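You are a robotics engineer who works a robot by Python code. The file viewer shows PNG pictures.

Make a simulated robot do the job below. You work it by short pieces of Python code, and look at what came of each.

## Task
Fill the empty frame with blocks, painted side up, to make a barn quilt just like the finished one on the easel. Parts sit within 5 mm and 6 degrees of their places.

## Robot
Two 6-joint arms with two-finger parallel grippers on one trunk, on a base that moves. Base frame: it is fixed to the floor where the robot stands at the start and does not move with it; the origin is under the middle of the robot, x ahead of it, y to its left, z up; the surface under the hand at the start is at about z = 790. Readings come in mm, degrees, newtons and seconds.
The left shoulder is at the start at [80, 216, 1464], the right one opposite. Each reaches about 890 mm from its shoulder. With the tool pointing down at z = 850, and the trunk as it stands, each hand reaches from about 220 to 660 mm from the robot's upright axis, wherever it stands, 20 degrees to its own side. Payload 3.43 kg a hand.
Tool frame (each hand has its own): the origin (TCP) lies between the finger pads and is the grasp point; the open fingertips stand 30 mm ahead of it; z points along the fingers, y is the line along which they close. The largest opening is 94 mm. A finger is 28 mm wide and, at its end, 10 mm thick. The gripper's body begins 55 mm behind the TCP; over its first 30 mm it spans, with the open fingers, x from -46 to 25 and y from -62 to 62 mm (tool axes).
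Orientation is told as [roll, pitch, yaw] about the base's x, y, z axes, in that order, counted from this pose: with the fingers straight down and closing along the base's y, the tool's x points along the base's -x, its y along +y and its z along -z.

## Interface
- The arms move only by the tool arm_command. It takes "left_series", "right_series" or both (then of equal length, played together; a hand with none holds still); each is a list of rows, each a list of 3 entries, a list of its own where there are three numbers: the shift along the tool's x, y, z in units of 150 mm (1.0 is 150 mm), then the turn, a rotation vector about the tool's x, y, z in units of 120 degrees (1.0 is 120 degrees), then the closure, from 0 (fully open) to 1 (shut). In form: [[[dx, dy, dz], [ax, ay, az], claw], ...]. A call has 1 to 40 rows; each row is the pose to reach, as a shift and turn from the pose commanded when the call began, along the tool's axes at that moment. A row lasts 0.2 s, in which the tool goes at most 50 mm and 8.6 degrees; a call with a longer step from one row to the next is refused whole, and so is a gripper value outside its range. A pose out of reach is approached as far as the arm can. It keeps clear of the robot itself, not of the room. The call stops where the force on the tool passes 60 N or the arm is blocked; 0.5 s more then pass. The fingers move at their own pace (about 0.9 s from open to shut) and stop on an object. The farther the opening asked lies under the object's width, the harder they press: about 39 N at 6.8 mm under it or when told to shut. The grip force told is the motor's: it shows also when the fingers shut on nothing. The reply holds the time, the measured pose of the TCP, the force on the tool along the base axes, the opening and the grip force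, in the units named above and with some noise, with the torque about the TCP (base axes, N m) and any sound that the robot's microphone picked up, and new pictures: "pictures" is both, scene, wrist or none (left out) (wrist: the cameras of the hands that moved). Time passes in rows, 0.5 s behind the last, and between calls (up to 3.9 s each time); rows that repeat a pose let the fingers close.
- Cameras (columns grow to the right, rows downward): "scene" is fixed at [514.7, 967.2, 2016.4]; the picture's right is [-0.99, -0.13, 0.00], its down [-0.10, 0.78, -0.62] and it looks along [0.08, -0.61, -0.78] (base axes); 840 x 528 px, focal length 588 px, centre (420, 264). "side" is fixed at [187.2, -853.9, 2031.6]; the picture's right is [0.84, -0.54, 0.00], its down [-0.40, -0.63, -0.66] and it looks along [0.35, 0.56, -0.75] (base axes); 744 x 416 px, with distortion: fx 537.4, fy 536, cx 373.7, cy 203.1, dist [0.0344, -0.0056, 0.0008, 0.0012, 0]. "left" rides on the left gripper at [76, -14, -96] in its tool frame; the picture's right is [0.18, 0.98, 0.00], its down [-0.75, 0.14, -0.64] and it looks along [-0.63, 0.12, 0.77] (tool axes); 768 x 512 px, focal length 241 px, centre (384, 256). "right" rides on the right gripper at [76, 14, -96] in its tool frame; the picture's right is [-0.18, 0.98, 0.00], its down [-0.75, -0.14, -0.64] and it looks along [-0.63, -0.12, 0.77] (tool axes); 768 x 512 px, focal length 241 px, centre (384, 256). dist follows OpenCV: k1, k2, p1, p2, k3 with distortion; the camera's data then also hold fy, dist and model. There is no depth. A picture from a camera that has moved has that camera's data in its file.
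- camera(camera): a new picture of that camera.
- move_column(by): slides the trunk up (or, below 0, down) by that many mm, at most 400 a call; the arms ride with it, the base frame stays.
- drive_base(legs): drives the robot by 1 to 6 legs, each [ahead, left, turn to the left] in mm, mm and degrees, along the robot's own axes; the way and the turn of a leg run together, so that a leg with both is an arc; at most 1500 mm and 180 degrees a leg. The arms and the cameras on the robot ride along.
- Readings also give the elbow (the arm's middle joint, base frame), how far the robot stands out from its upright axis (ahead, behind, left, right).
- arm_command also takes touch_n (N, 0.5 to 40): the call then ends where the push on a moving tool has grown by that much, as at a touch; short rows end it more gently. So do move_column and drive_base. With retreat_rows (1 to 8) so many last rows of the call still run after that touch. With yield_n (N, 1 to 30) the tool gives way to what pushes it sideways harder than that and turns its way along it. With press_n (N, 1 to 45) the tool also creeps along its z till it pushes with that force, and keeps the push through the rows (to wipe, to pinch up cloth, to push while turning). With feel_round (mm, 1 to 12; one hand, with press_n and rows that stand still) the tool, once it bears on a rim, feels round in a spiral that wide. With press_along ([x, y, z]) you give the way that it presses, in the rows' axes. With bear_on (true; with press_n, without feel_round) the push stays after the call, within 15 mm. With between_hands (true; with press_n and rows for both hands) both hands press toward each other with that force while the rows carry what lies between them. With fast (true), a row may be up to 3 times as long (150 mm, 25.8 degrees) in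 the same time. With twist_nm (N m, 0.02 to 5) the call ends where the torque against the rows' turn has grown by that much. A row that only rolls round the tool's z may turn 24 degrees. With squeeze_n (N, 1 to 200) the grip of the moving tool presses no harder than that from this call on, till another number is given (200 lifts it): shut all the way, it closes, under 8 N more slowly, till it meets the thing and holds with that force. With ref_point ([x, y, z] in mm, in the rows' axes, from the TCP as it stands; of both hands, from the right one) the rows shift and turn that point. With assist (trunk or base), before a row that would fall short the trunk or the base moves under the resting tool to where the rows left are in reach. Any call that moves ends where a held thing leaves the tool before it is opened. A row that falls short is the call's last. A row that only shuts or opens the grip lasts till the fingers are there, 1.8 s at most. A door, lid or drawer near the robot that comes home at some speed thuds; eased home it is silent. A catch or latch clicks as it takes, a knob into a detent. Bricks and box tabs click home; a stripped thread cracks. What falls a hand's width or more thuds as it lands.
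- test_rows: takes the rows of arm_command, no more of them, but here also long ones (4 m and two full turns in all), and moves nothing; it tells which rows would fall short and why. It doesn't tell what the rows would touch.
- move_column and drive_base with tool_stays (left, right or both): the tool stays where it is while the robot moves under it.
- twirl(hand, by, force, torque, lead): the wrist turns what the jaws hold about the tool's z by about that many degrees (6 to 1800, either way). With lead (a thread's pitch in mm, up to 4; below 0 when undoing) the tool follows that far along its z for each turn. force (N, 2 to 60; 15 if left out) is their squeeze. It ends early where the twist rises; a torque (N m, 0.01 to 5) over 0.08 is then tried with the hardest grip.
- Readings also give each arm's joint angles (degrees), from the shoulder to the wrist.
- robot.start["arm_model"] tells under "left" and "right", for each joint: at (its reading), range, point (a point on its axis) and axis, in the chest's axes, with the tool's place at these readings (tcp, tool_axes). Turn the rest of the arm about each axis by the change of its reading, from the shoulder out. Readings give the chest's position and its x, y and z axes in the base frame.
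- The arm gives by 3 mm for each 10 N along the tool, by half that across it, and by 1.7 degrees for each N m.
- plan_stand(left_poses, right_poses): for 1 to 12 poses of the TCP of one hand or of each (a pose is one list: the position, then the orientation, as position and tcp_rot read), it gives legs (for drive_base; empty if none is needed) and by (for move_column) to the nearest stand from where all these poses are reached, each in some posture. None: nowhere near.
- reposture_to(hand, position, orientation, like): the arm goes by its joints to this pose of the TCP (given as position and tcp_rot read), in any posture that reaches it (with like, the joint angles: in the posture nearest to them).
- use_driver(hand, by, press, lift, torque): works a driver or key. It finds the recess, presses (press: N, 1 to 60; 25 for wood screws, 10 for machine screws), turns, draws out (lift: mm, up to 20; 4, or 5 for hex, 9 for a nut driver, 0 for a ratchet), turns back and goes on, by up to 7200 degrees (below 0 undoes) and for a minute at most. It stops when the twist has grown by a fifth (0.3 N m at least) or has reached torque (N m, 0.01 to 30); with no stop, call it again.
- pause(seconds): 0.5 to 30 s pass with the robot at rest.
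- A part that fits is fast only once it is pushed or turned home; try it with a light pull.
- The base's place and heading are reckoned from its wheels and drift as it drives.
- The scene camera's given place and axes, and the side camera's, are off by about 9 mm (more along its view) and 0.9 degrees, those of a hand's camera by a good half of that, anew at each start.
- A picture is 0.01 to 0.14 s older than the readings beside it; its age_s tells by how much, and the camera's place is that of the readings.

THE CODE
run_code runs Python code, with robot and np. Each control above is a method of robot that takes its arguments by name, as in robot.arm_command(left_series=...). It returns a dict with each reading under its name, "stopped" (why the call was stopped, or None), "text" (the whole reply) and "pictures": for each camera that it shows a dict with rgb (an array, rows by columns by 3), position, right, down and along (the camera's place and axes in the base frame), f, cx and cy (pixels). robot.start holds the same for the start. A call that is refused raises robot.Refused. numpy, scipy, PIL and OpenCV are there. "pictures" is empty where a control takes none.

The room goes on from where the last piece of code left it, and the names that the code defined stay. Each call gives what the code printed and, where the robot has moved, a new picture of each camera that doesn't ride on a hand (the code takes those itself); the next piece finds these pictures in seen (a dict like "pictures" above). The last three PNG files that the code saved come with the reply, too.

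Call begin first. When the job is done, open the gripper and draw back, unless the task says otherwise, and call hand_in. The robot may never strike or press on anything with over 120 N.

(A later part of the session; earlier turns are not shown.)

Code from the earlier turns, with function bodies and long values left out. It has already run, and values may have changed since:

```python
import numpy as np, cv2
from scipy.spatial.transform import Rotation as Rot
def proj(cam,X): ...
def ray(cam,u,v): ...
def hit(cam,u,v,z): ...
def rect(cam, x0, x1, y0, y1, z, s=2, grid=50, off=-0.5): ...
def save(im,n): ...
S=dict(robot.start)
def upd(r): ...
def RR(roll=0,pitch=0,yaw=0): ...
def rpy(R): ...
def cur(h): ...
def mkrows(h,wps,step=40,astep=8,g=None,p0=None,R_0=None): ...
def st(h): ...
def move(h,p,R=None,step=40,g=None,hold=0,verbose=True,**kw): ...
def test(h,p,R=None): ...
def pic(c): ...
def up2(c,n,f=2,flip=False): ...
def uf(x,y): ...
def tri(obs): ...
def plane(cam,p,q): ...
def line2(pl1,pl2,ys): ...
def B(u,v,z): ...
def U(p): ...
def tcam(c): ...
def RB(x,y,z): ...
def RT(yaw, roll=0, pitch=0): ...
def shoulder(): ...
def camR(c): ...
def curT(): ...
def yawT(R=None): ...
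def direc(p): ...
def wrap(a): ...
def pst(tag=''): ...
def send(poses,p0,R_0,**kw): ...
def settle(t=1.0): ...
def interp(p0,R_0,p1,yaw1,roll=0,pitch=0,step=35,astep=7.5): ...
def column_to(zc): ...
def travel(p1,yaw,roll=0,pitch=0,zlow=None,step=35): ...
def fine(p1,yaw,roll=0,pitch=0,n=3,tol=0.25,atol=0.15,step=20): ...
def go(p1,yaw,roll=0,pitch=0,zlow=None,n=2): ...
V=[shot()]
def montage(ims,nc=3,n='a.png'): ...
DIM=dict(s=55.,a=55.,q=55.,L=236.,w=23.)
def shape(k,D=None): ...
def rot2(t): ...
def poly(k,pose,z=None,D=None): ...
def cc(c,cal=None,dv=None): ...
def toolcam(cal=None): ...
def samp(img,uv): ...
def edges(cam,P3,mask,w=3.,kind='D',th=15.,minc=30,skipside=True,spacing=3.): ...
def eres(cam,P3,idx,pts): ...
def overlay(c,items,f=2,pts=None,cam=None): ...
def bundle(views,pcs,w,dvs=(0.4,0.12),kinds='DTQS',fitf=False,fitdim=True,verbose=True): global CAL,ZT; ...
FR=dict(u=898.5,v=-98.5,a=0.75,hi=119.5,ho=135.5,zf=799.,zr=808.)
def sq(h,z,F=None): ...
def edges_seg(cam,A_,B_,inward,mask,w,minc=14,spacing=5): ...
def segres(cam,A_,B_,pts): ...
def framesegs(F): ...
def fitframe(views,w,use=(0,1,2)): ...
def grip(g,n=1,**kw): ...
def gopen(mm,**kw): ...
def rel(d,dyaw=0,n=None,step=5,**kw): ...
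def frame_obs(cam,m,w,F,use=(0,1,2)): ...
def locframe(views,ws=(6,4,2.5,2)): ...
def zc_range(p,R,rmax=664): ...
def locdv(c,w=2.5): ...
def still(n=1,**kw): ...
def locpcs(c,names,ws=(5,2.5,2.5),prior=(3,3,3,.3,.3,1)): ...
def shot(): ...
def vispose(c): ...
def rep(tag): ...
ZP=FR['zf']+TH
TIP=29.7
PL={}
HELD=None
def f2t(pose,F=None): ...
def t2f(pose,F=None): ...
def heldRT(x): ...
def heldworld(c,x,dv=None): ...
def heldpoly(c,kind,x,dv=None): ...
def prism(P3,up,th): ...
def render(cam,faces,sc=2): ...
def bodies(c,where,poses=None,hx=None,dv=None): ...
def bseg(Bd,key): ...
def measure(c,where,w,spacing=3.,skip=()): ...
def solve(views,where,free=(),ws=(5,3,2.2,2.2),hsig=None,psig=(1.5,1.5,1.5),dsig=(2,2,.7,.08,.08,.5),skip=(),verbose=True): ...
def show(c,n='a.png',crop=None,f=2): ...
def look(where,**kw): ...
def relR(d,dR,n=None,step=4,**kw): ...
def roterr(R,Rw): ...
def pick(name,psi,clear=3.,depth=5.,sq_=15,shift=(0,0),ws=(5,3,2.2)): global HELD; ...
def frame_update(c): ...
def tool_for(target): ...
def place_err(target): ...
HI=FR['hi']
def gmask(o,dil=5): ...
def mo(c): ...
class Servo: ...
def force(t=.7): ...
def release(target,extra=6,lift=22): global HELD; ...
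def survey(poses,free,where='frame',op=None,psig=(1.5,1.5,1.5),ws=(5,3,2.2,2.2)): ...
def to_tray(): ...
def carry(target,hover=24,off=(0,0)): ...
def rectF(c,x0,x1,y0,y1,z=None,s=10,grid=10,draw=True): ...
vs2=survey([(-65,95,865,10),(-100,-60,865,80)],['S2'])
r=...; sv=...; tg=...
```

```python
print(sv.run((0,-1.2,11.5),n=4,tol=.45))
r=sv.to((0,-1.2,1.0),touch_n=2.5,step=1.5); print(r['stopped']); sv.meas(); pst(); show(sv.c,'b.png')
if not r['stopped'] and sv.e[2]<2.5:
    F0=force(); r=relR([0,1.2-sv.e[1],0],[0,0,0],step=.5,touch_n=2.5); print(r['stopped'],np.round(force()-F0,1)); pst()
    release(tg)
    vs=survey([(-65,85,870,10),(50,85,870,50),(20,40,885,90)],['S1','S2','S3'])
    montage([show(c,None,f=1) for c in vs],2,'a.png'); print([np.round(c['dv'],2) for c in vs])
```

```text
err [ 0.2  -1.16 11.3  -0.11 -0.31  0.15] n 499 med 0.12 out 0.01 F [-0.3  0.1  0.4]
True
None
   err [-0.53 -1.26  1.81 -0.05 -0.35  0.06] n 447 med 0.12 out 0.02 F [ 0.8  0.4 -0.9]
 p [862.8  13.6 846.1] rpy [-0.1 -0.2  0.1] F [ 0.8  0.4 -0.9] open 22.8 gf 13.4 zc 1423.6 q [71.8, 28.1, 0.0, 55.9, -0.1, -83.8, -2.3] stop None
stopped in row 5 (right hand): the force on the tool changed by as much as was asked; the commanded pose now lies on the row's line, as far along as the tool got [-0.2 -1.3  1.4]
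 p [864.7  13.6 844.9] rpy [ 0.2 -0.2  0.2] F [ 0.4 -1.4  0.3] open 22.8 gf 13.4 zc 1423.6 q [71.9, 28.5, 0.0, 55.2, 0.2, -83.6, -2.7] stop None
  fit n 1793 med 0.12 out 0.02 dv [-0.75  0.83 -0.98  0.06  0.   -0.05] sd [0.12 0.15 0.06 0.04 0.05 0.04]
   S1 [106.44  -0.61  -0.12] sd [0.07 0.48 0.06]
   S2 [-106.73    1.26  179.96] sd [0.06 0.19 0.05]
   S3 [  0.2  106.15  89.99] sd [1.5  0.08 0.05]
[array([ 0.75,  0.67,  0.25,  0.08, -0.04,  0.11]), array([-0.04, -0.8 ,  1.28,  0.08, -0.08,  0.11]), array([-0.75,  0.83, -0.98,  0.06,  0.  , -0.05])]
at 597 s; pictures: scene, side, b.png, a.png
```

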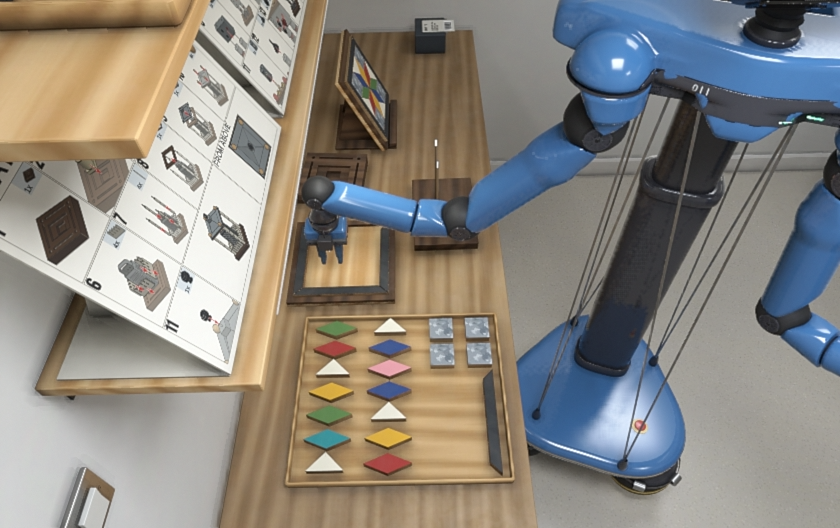

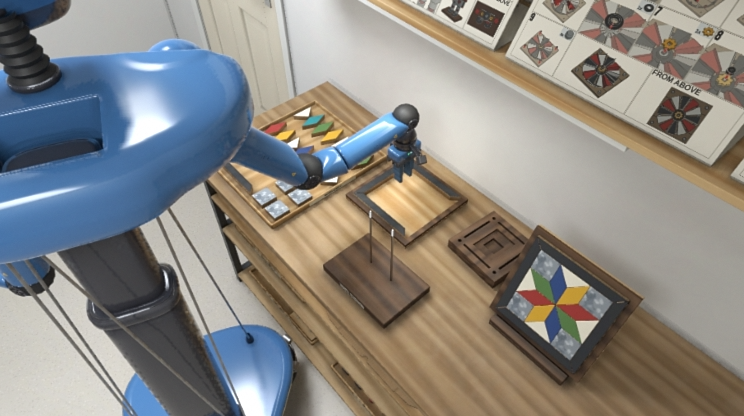

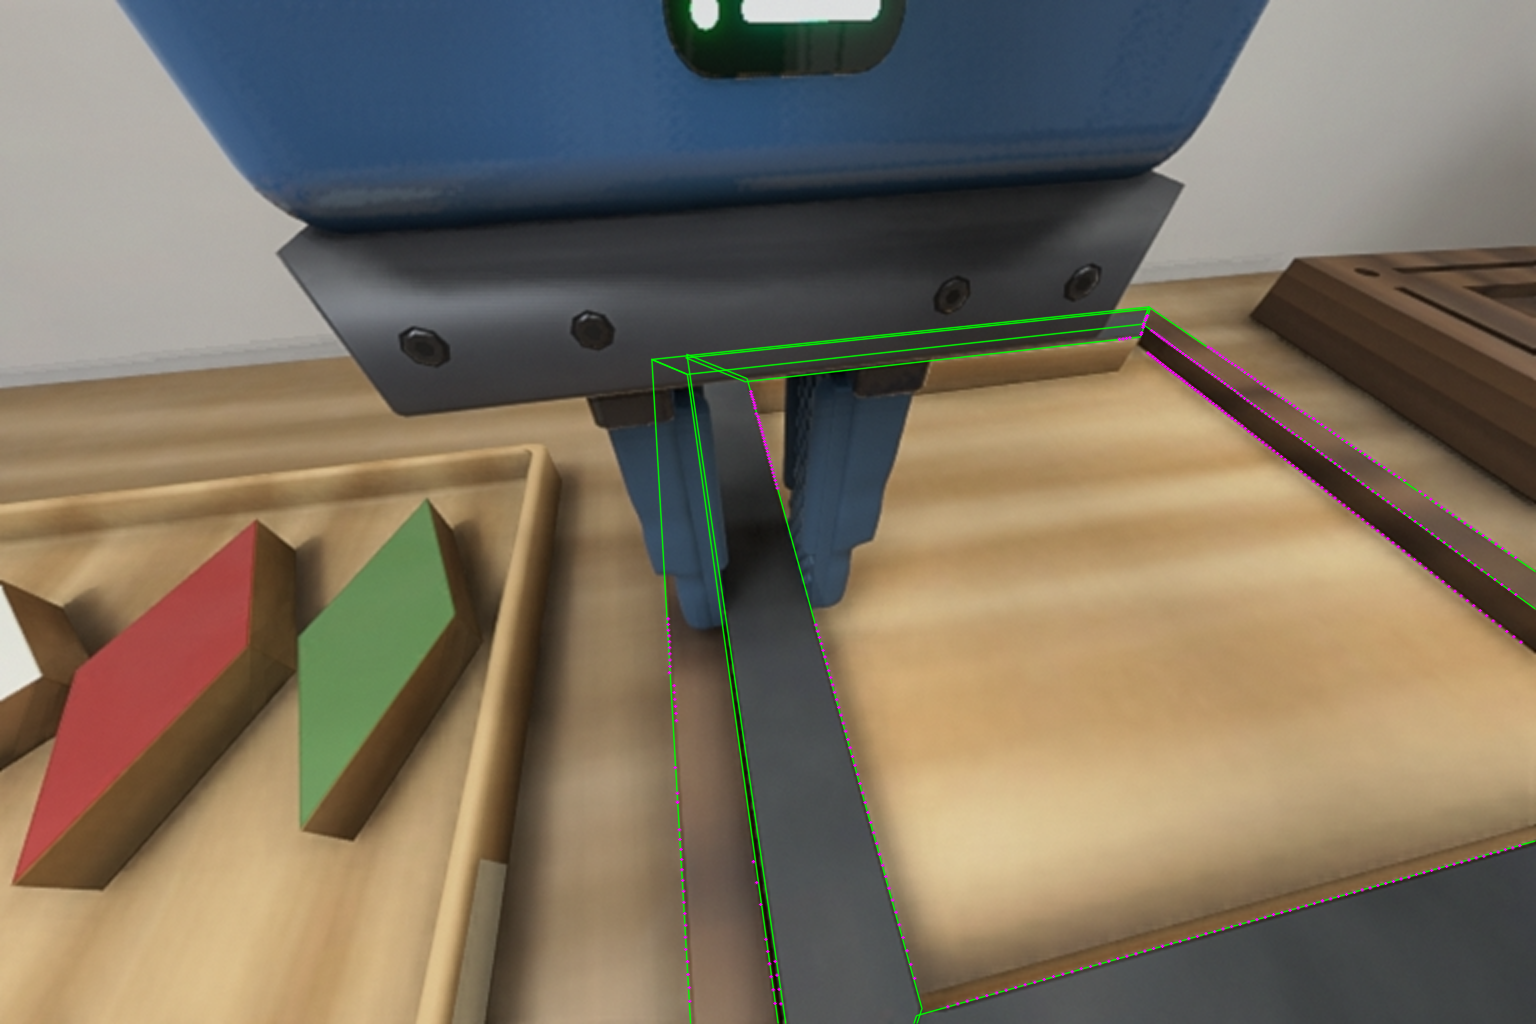

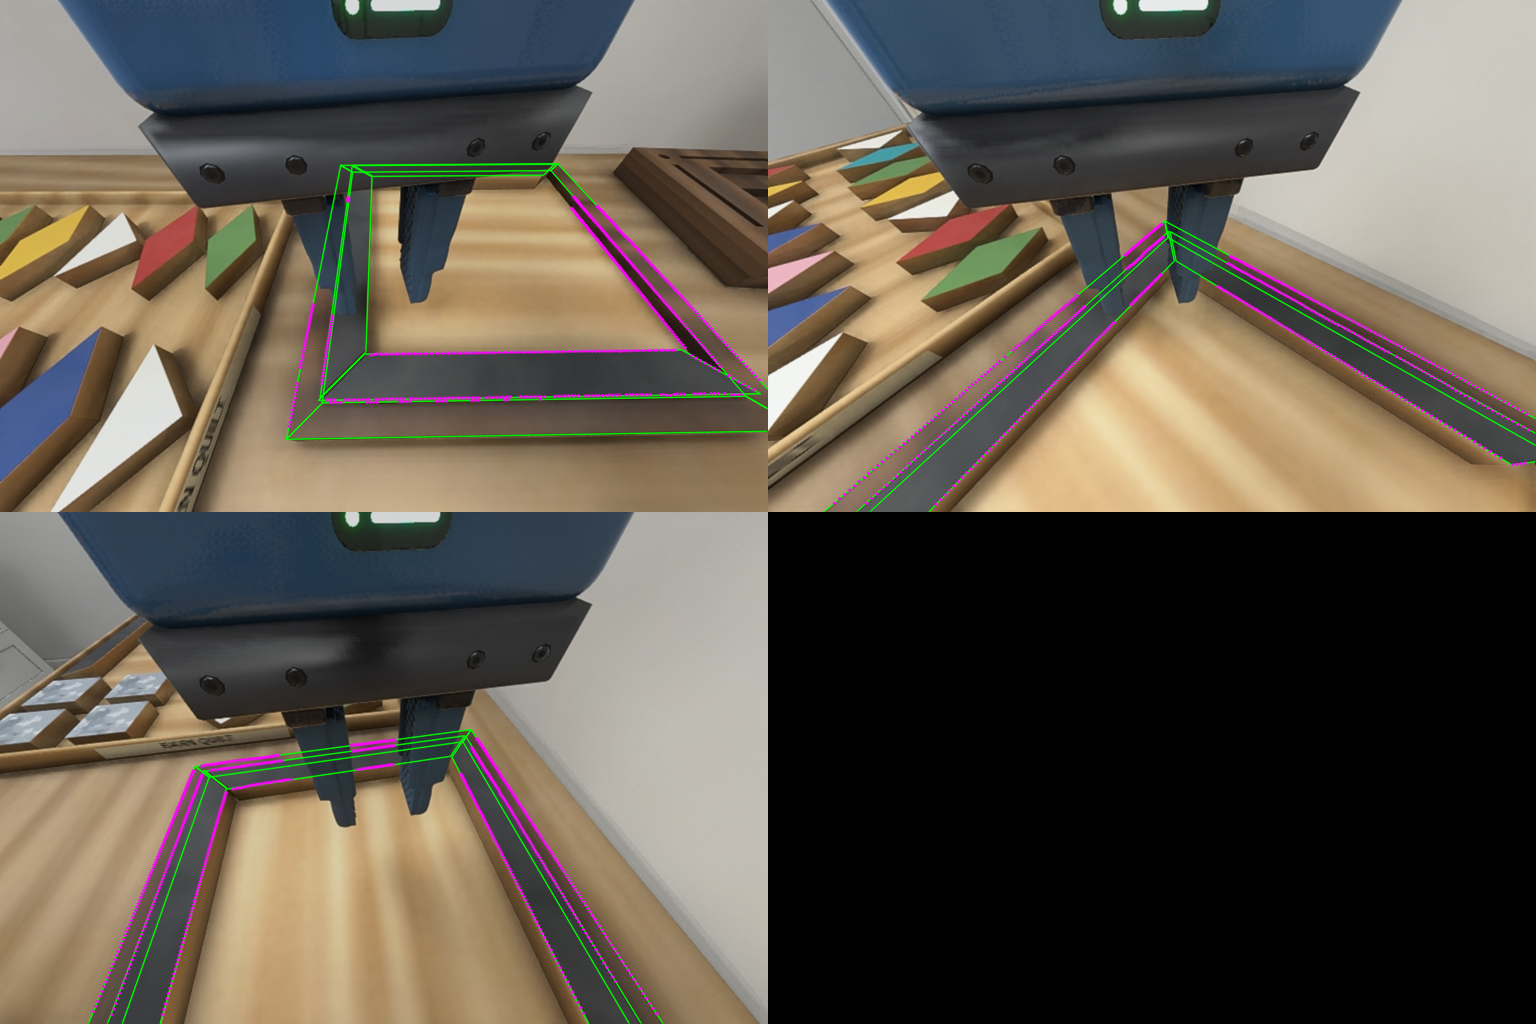

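```python
PL['S1'][1][1]=0.; PL['S2'][1][1]=0.6
travel([800,100,890],-20)
if pick('S4',-90.74,clear=2.5):
    tg=np.array([0.,-(HI-DIM['w']/2),-90])
    c=carry(tg,hover=21,off=(0,-1.5))
    sv=Servo('frame',place_err(tg),ws=(5,3,2.2,2.2))
    print(sv.run((0,-1.5,21),n=5,tol=.6,ztol=1.2)); 
    r=sv.to((0,-1.5,12),touch_n=2.5,step=1.5); print(r['stopped']); sv.meas()
    print(sv.run((0,1.2,11.5),n=4,tol=.45))
    show(sv.c,'b.png'); print(np.round(sv.c['info']['sd'],2)); pst()
```

```text
fit n 338 med 0.12 out 0.10 dv [-0.71  0.46 -0.79 -0.    0.01  0.07] sd [0.24 0.17 0.2  0.06 0.05 0.06]
  piece [523.43 359.27 179.41]
   err [-0.61  2.23 16.9  -0.33  0.14 -0.34] n 342 med 0.11 out 0.11 F [-0.6 -0.  -0.3]
   err [ 0.45  0.36  5.9  -0.32  0.15 -0.29] n 343 med 0.15 out 0.11 F [-0.9  1.6 -0.8]
   err [ 0.49 -0.55  7.91 -0.28  0.23 -0.31] n 353 med 0.15 out 0.12 F [-0.3 -0.5 -0.5]
   err [-0.5   0.81  8.47 -0.3   0.17 -0.37] n 302 med 0.17 out 0.13 F [ 0.8  0.5 -0.5]
   err [-0.17 -0.11 -0.57 -0.28  0.26 -0.46] n 267 med 0.23 out 0.13 F [0.1 0.4 0.1]
  grip: open 22.5 force 14.4 in hand [ -0.23   0.28 -24.13] -89.38
  fit n 317 med 0.08 out 0.01 dv [-0.09  0.3   0.55 -0.05  0.03  0.07] sd [0.23 0.17 0.22 0.06 0.05 0.06]
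  held [ -0.23   0.28 -89.77 -24.01  -0.07   0.51] [0.25 0.07 0.06 0.26 0.49 0.29] open 22.5
  fit n 478 med 0.17 out 0.06 dv [-0.24  0.31 -0.73  0.06 -0.01 -0.1 ] sd [0.25 0.09 0.18 0.05 0.05 0.05]
  held change [ 0.    0.16  0.02 -0.65  0.4  -1.49] open 22.1
   err [ 1.26 -0.84 26.53  0.48 -1.07  0.05] n 466 med 0.16 out 0.04 F [-0.1  0.2  0.3]
   err [-0.51 -0.77 21.46  0.57 -0.07 -0.28] n 397 med 0.19 out 0.06 F [-0.  -0.1 -0.8]
   err [-0.4  -1.76 21.06  0.57 -0.09 -0.29] n 408 med 0.18 out 0.08 F [-0.6  0.2 -0.7]
True
None
   err [-1.5  -2.71 11.69  0.53 -0.01 -0.31] n 279 med 0.13 out 0.01 F [ 0.7 -0.1 -0.1]
   err [-0.27  0.53 12.    0.45 -0.06 -0.31] n 267 med 0.17 out 0.03 F [0.1 0.1 0.9]
   err [-0.32  0.46 12.    0.46 -0.06 -0.32] n 268 med 0.16 out 0.04 F [-0.2 -0.4 -0.8]
   err [-0.28  0.47 11.94  0.47 -0.06 -0.3 ] n 262 med 0.15 out 0.02 F [ 0.2 -0.5  0.1]
   err [ 0.02  1.45 11.72  0.56 -0.07 -0.3 ] n 274 med 0.15 out 0.04 F [ 0.3 -0.2  0.4]
False
[0.26 0.1  0.2  0.06 0.06 0.06]
 p [ 863.5 -196.9  857. ] rpy [ 0.1  0.9 -0.6] F [ 0.3 -0.2  0.4] open 22.1 gf 14.3 zc 1333.3 q [93.6, 37.6, 0.0, 57.7, -0.2, -96.2, -23.5] stop None
at 640 s; pictures: scene, side, a.png, b.png
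```

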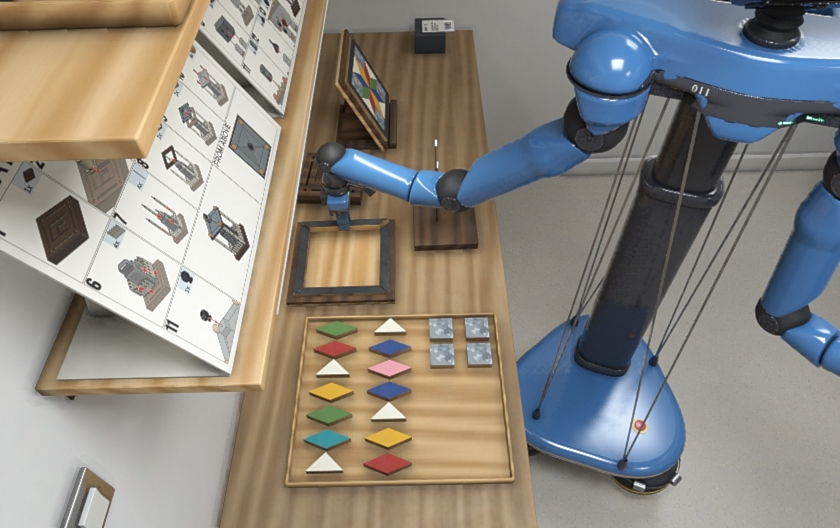

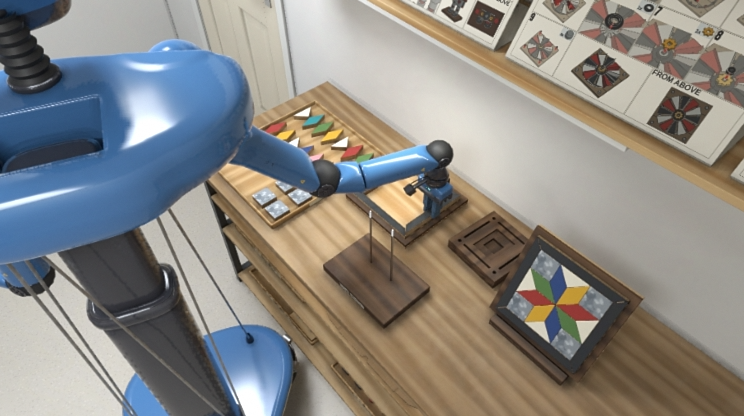

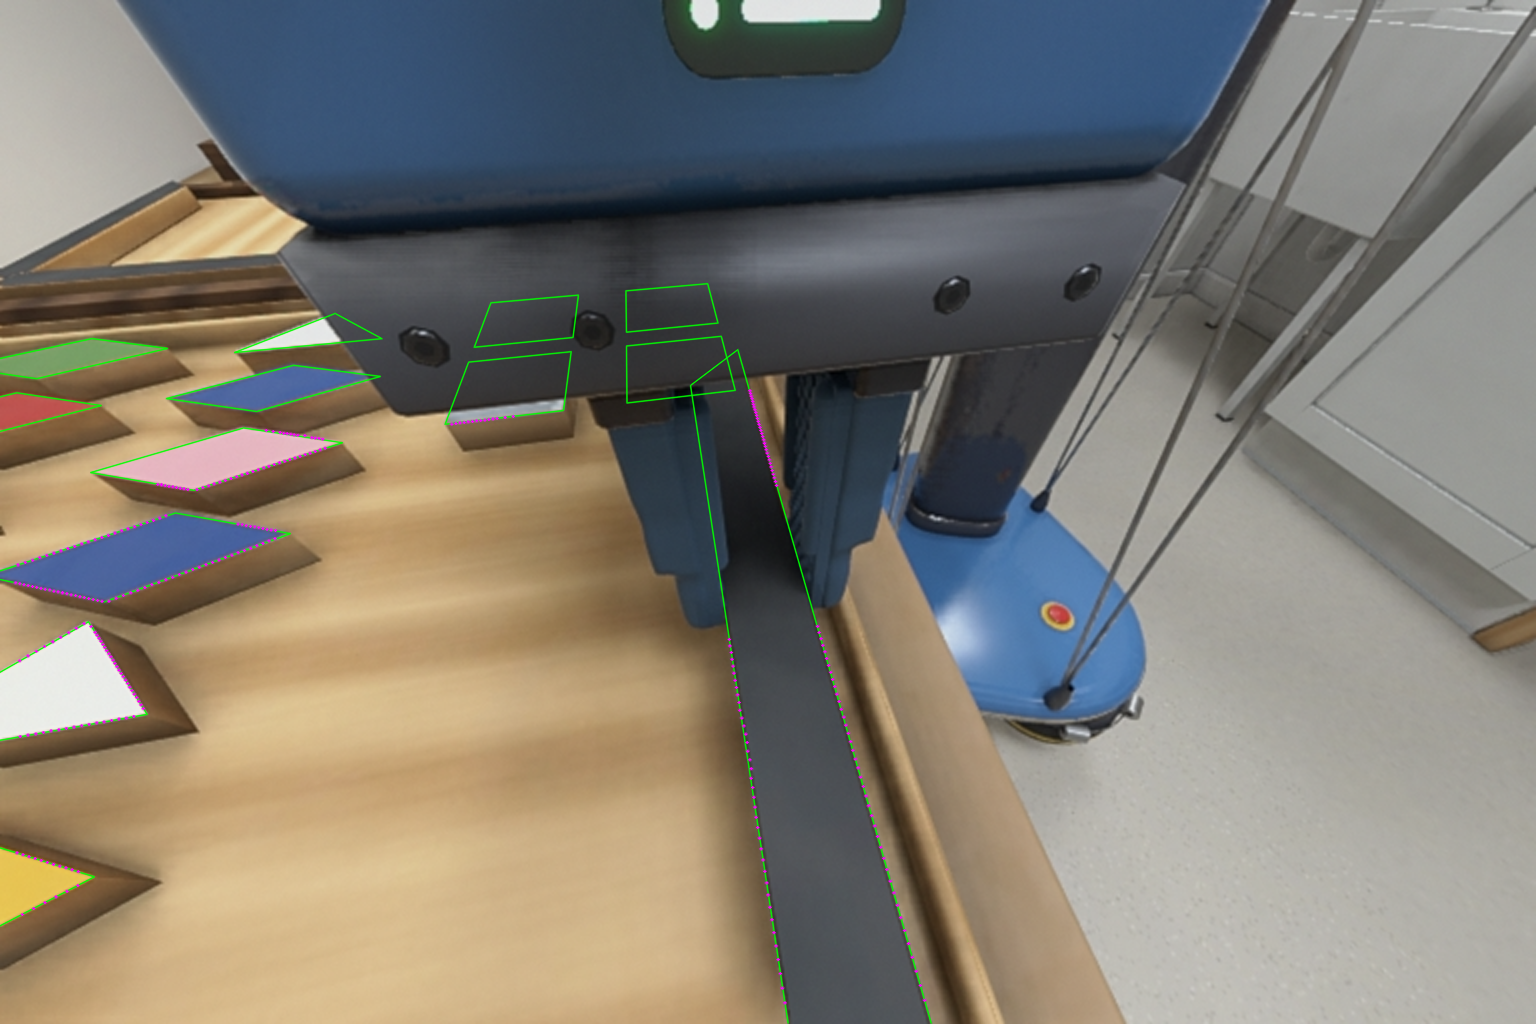

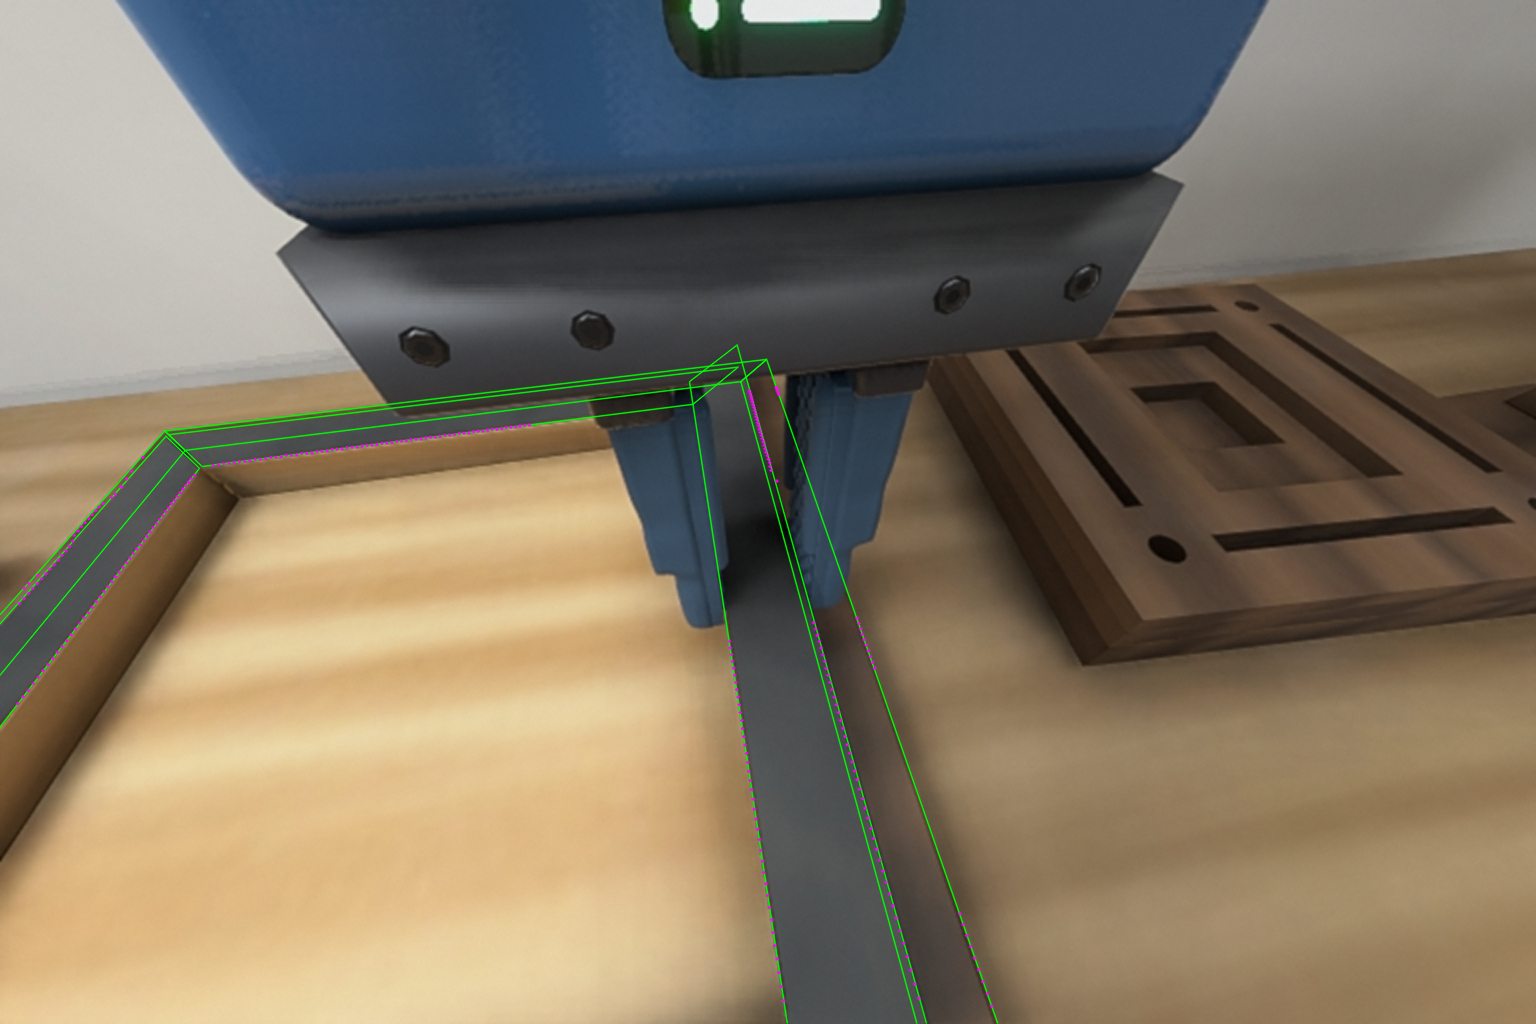

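```python
r=sv.to((0,1.2,1.2),touch_n=2.5,step=1.5); print(r['stopped']); sv.meas(); pst(); show(sv.c,'b.png')
if not r['stopped'] and sv.e[2]<2.5:
    F0=force(); r=relR([0,-1.2-sv.e[1],0],[0,0,0],step=.5,touch_n=2.5); print(r['stopped'],np.round(force()-F0,1)); pst()
    release(tg)
    vs=survey([(-55,-70,875,-10),(50,-70,875,-50),(20,-30,885,-90),(40,20,895,0)],['S1','S2','S3','S4'],psig=(.7,.7,.5))
    montage([show(c,None,f=1) for c in vs],2,'a.png'); print([np.round(c['dv'],2) for c in vs])
```

```text
None
   err [-0.93  0.78  1.52  0.39 -0.19 -0.64] n 217 med 0.14 out 0.01 F [-0.1  0.3 -1.4]
 p [ 865.2 -198.   844.5] rpy [ 0.1  0.8 -0.6] F [-0.1  0.3 -1.4] open 22.1 gf 14.4 zc 1333.3 q [93.6, 37.9, 0.0, 55.1, -0.2, -93.8, -23.5] stop None
None [-0.  -0.3  0.8]
 p [ 863.9 -198.6  845.1] rpy [ 0.1  0.7 -0.5] F [-0.2  0.1  0.4] open 22.1 gf 14.4 zc 1333.3 q [93.7, 37.8, 0.0, 55.3, -0.2, -93.8, -23.7] stop None
  fit n 2686 med 0.15 out 0.04 dv [ 0.32  0.87  0.38  0.1  -0.07  0.07] sd [0.15 0.12 0.07 0.05 0.04 0.04]
   S1 [106.54  -0.    -0.02] sd [0.05 0.7  0.05]
   S2 [-106.69    1.94  179.99] sd [0.05 0.11 0.03]
   S3 [  0.2  106.29  89.97] sd [0.7  0.06 0.05]
   S4 [   0.5  -106.43  -90.1 ] sd [0.1  0.06 0.04]
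[array([ 0.68,  1.22, -0.3 ,  0.01,  0.02,  0.03]), array([ 0.16,  0.39, -0.23,  0.03, -0.09,  0.04]), array([-0.14,  0.18,  0.82, -0.04,  0.  , -0.03]), array([ 0.32,  0.87,  0.38,  0.1 , -0.07,  0.07])]
at 660 s; pictures: scene, side, b.png, a.png
```

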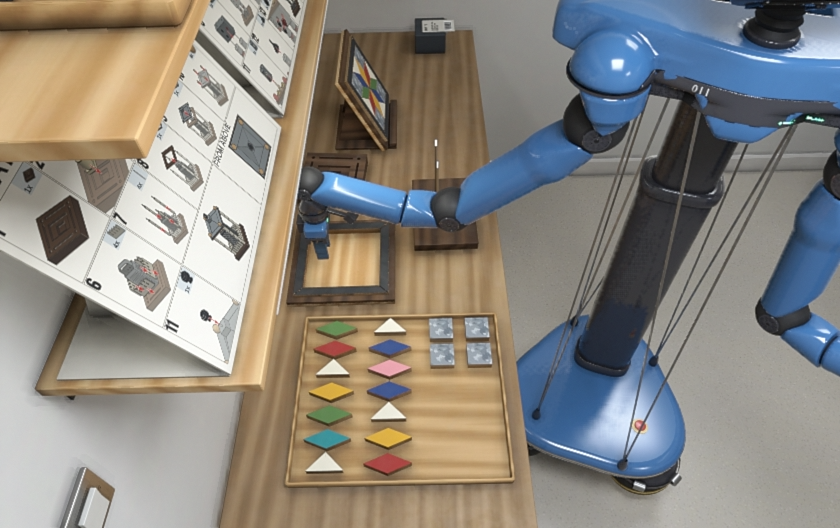

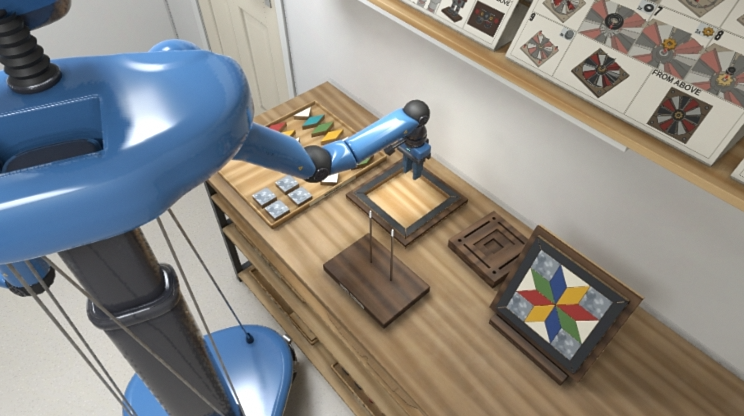

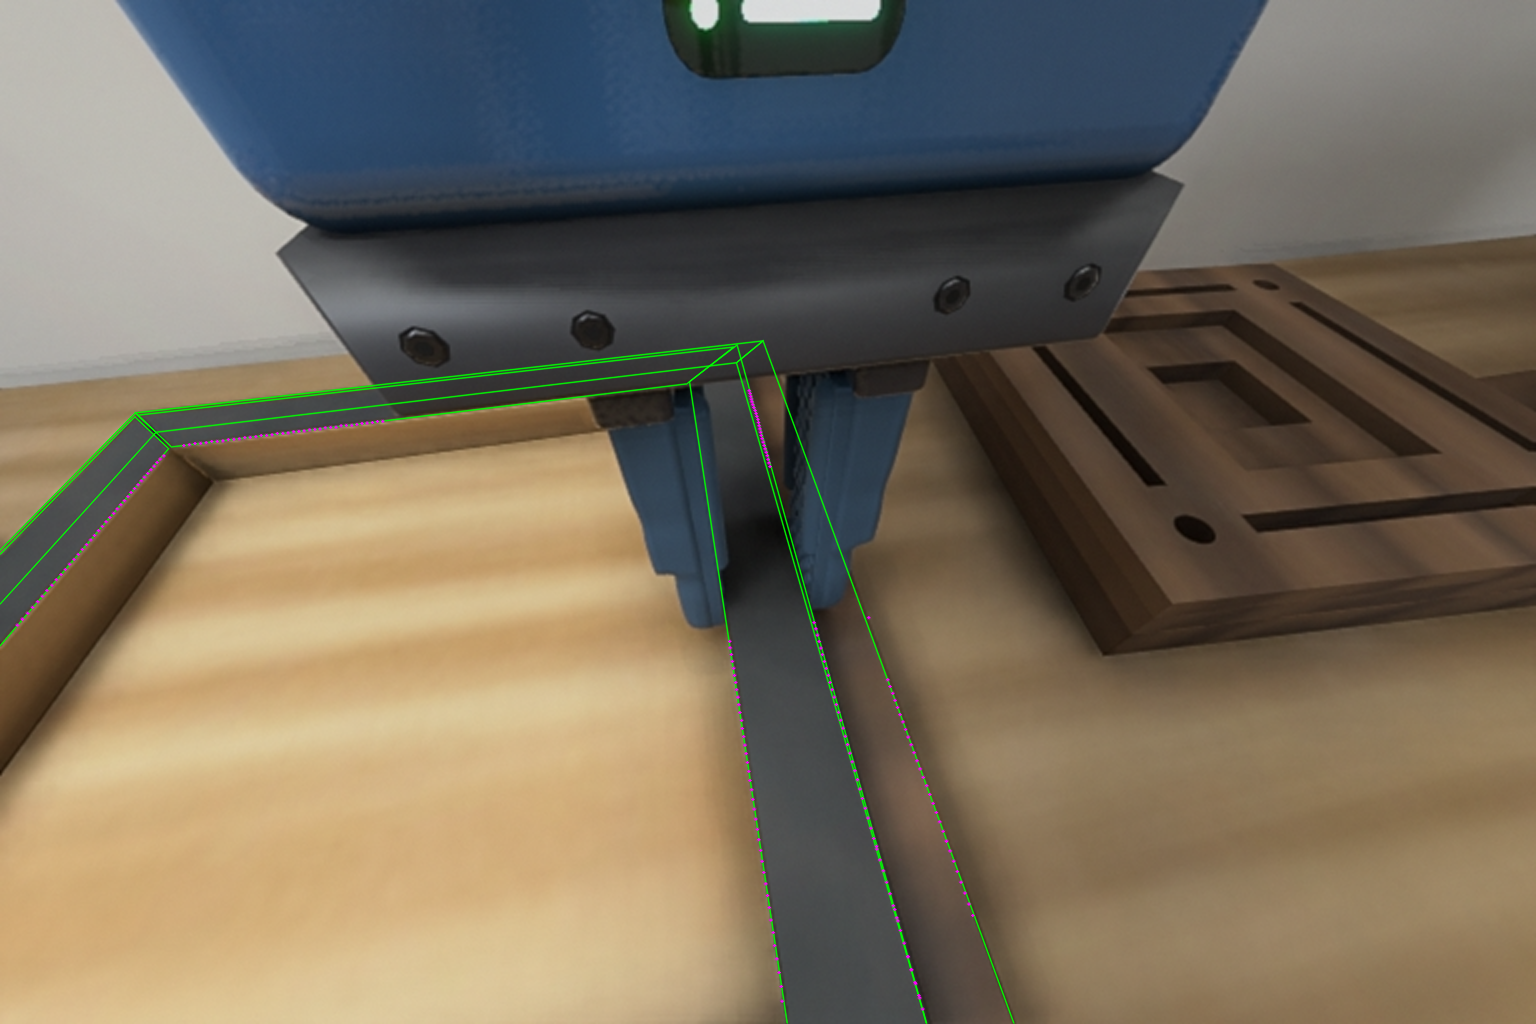

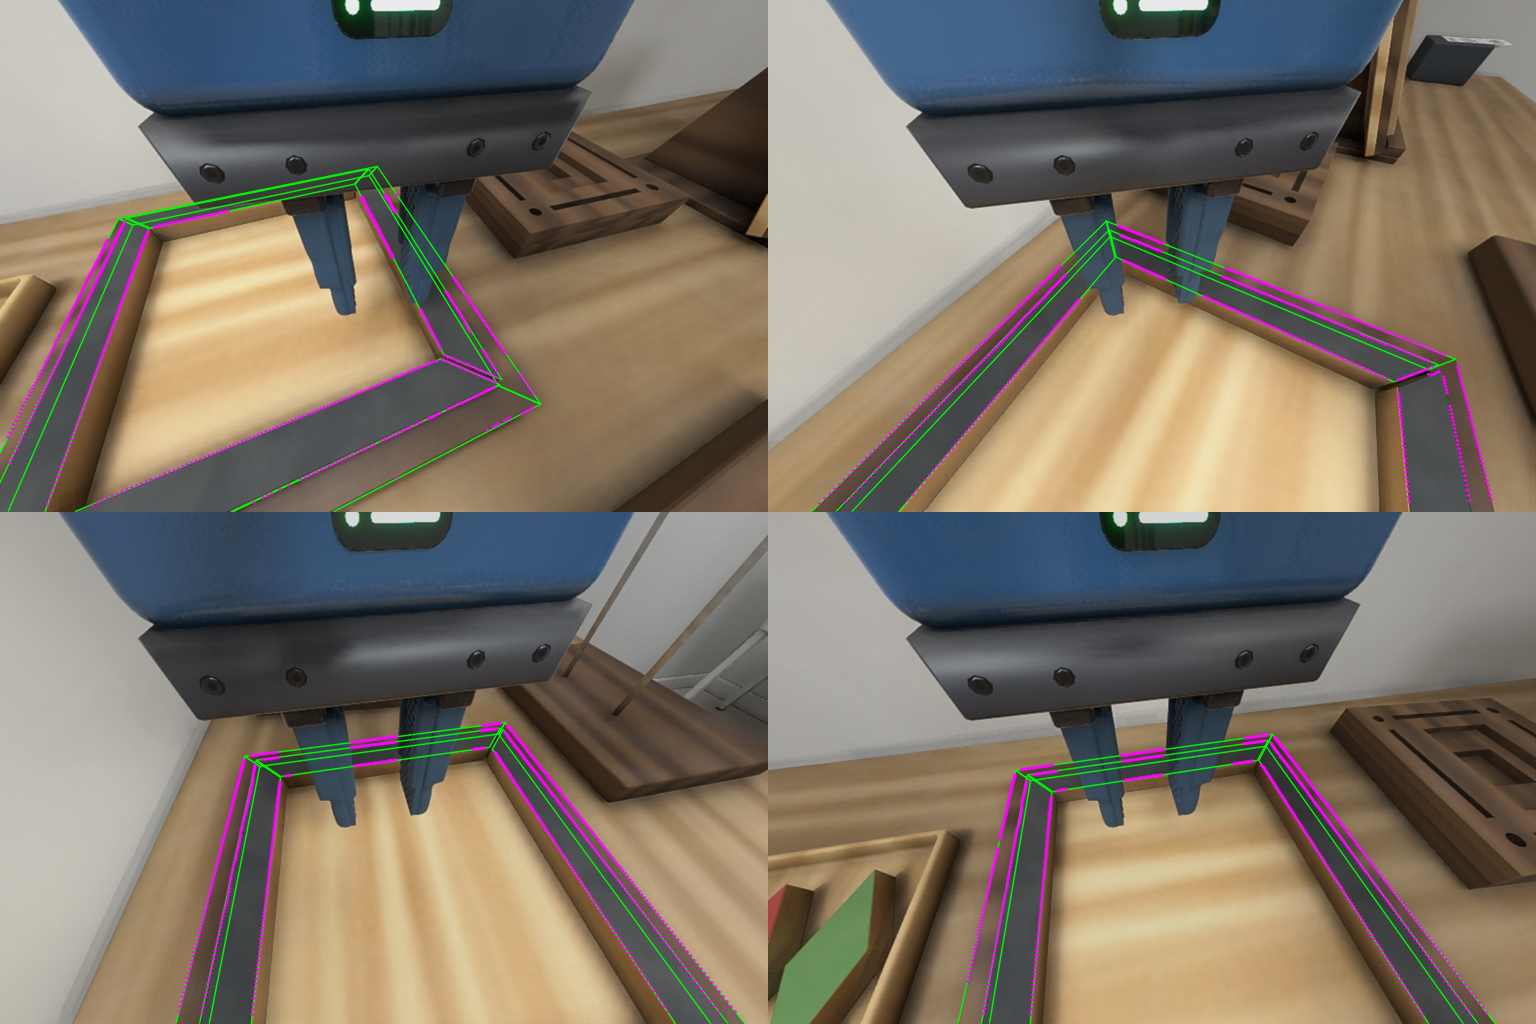

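```python
PL['S2'][1][1]=0.9
montage([rect(cc(V[i]),480,680,70,250,808,2.8,20) for i in (0,13,11)]+[rect(cc(V[i]),690,890,60,240,808,2.8,20) for i in (1,2,6)],3,'a.png')
```

```text
at 660 s; pictures: a.png
```

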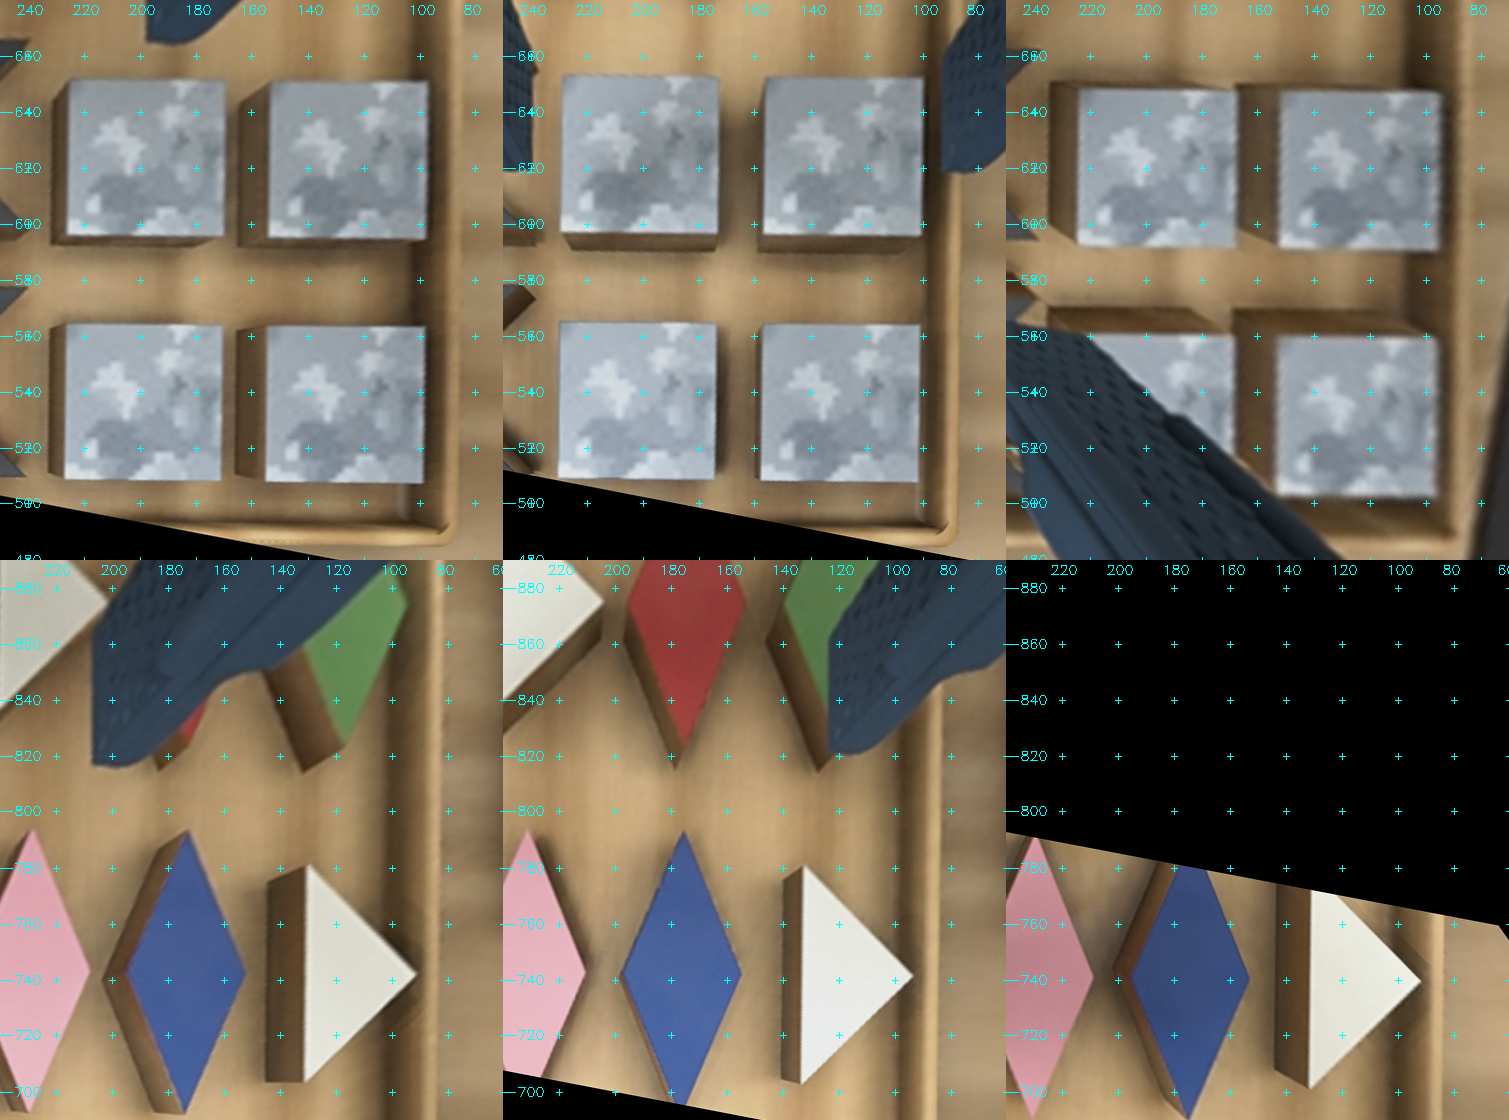

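```python
def carry(target,hover=24,off=(0,0)):
    xy,psi=tool_for(target); zt=ZP-HELD['x'][3]; xy=xy+off
    p,R=curT(); travel([p[0],p[1],890],yawT())
    if p[1]>150 and p[0]<700: travel([770,130,890],yawT())
    travel([xy[0],xy[1],890],psi,zlow=zt+4); settle(.5); fine([xy[0],xy[1],zt+hover+4],psi,n=1); 
    h0=HELD['x'].copy()
    c=look('frame',ws=(8,6,4,2.5,2.2),dsig=(3,3,.8,.08,.08,1),hsig=(.5,.3,.3,.3,.5,.5),verbose=False); d=HELD['x']-h0; print('  held change',np.round(d,2),'open',S['right_opening'],'dv',np.round(c['dv'],2))
    if np.abs(d[:3]).max()<.7 and np.abs(d).max()<2: HELD['x']=h0
    if np.linalg.norm(c['dv'][:2])>2.2 or abs(c['dv'][5])>.4: frame_update(c); print('  frame now',np.round([FR['u'],FR['v'],FR['a']],2))
    return c
def lower(target,app,tol=.6,atol=.45):
    global sv
    carry(target,hover=21,off=app)
    sv=Servo('frame',place_err(target),ws=(5,3,2.2,2.2))
    sv.run((app[0],app[1],21),n=5,tol=tol,ztol=1.2,atol=atol)
    return sink(app)
def sink(app):
    zr=TIP+HELD['x'][3]+1.3
    r=sv.to((app[0],app[1],zr),touch_n=2.5,step=1.5); sv.meas(); show(sv.c,'b.png')
    if r['stopped']: print('  touch stop; z err',round(sv.e[2],1),'wanted',round(zr,1))
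    return sv.e[2]<zr+2.
def seat(target,push,op=6,lift=22):
    zr=TIP+HELD['x'][3]+1.3
    F0=force(); r=sv.to((push[0],push[1],zr),step=.5,touch_n=4); sv.meas(); print('  seat force',np.round(force()-F0,1),bool(r['stopped']))
    if sv.e[2]<zr-.9: relR([0,0,1],[0,0,0]); settle(.5); sv.meas()
    release(target,op,lift)
    n=list(PL)[-1]
    c=look('frame',free=[n],psig=(1.5,1.5,2),verbose=False); print('  ->',n,np.round(PL[n][1],2),'off target',np.round(PL[n][1]-target,2),'sd',np.round(c['info']['sdp'][n],2),'med %.2f'%c['info']['med']); show(c,'c.png')
    return c
IN=HI-DIM['w']; qc=IN-DIM['q']/2; print(IN,qc)
travel([800,100,890],-40)
if pick('Q1',-90.7,clear=3):
    tg=np.array([qc,-qc,90.])
    if lower(tg,(-2.2,2.2)): seat(tg,(.6,-.6))
```

```text
94.91568332900954 67.64327459904898
  fit n 604 med 0.11 out 0.00 dv [-0.83  0.21 -0.3   0.   -0.16  0.14] sd [0.05 0.03 0.04 0.03 0.02 0.02]
  piece [621.59 200.45  -0.69]
   err [ 0.48 -1.66 16.92  0.03 -0.03  0.2 ] n 604 med 0.11 out 0.00 F [ 0.5 -0.9  0.6]
   err [ 0.27  0.3   7.33  0.01 -0.03  0.21] n 579 med 0.11 out 0.00 F [-0.4 -0.2 -0.5]
   err [-1.49  0.62 -0.32 -0.04 -0.04  0.22] n 502 med 0.09 out 0.00 F [-0.6 -0.4  0.5]
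  grip: open 53.4 force 13.5 in hand [  0.59   1.48 -24.38] 89.8
  fit n 573 med 0.08 out 0.00 dv [ 0.48 -0.44  0.04  0.03 -0.15  0.13] sd [0.06 0.04 0.05 0.04 0.03 0.02]
  held [  0.87  -0.07  89.96 -24.64   0.4   -0.39] [0.14 0.13 0.26 0.23 0.4  0.22] open 53.4
  held change [-0.13  0.25  0.05  0.2  -0.17 -0.23] open 53.4 dv [-0.24 -0.54  0.83  0.   -0.1   0.13]
   err [ 0.01  1.88 26.25  0.49 -0.31  0.34] n 521 med 0.15 out 0.02 F [ 0.1 -0.  -0.4]
   err [-2.    2.61 20.54  0.47 -0.31  0.36] n 559 med 0.15 out 0.02 F [-0.3  0.5  0. ]
   err [-2.08  2.94  6.48  0.44 -0.32  0.35] n 533 med 0.15 out 0.02 F [ 0.4  0.7 -0.2]
   err [ 0.19  1.03  5.72  0.44 -0.35  0.34] n 528 med 0.14 out 0.01 F [0.6 0.6 0.8]
  seat force [-1.  -1.9 -1. ] False
  -> Q1 [ 67.29 -67.56  90.45] off target [-0.36  0.09  0.45] sd [0.12 0.08 0.18] med 0.12
at 701 s; pictures: scene, side, a.png, b.png, c.png
```

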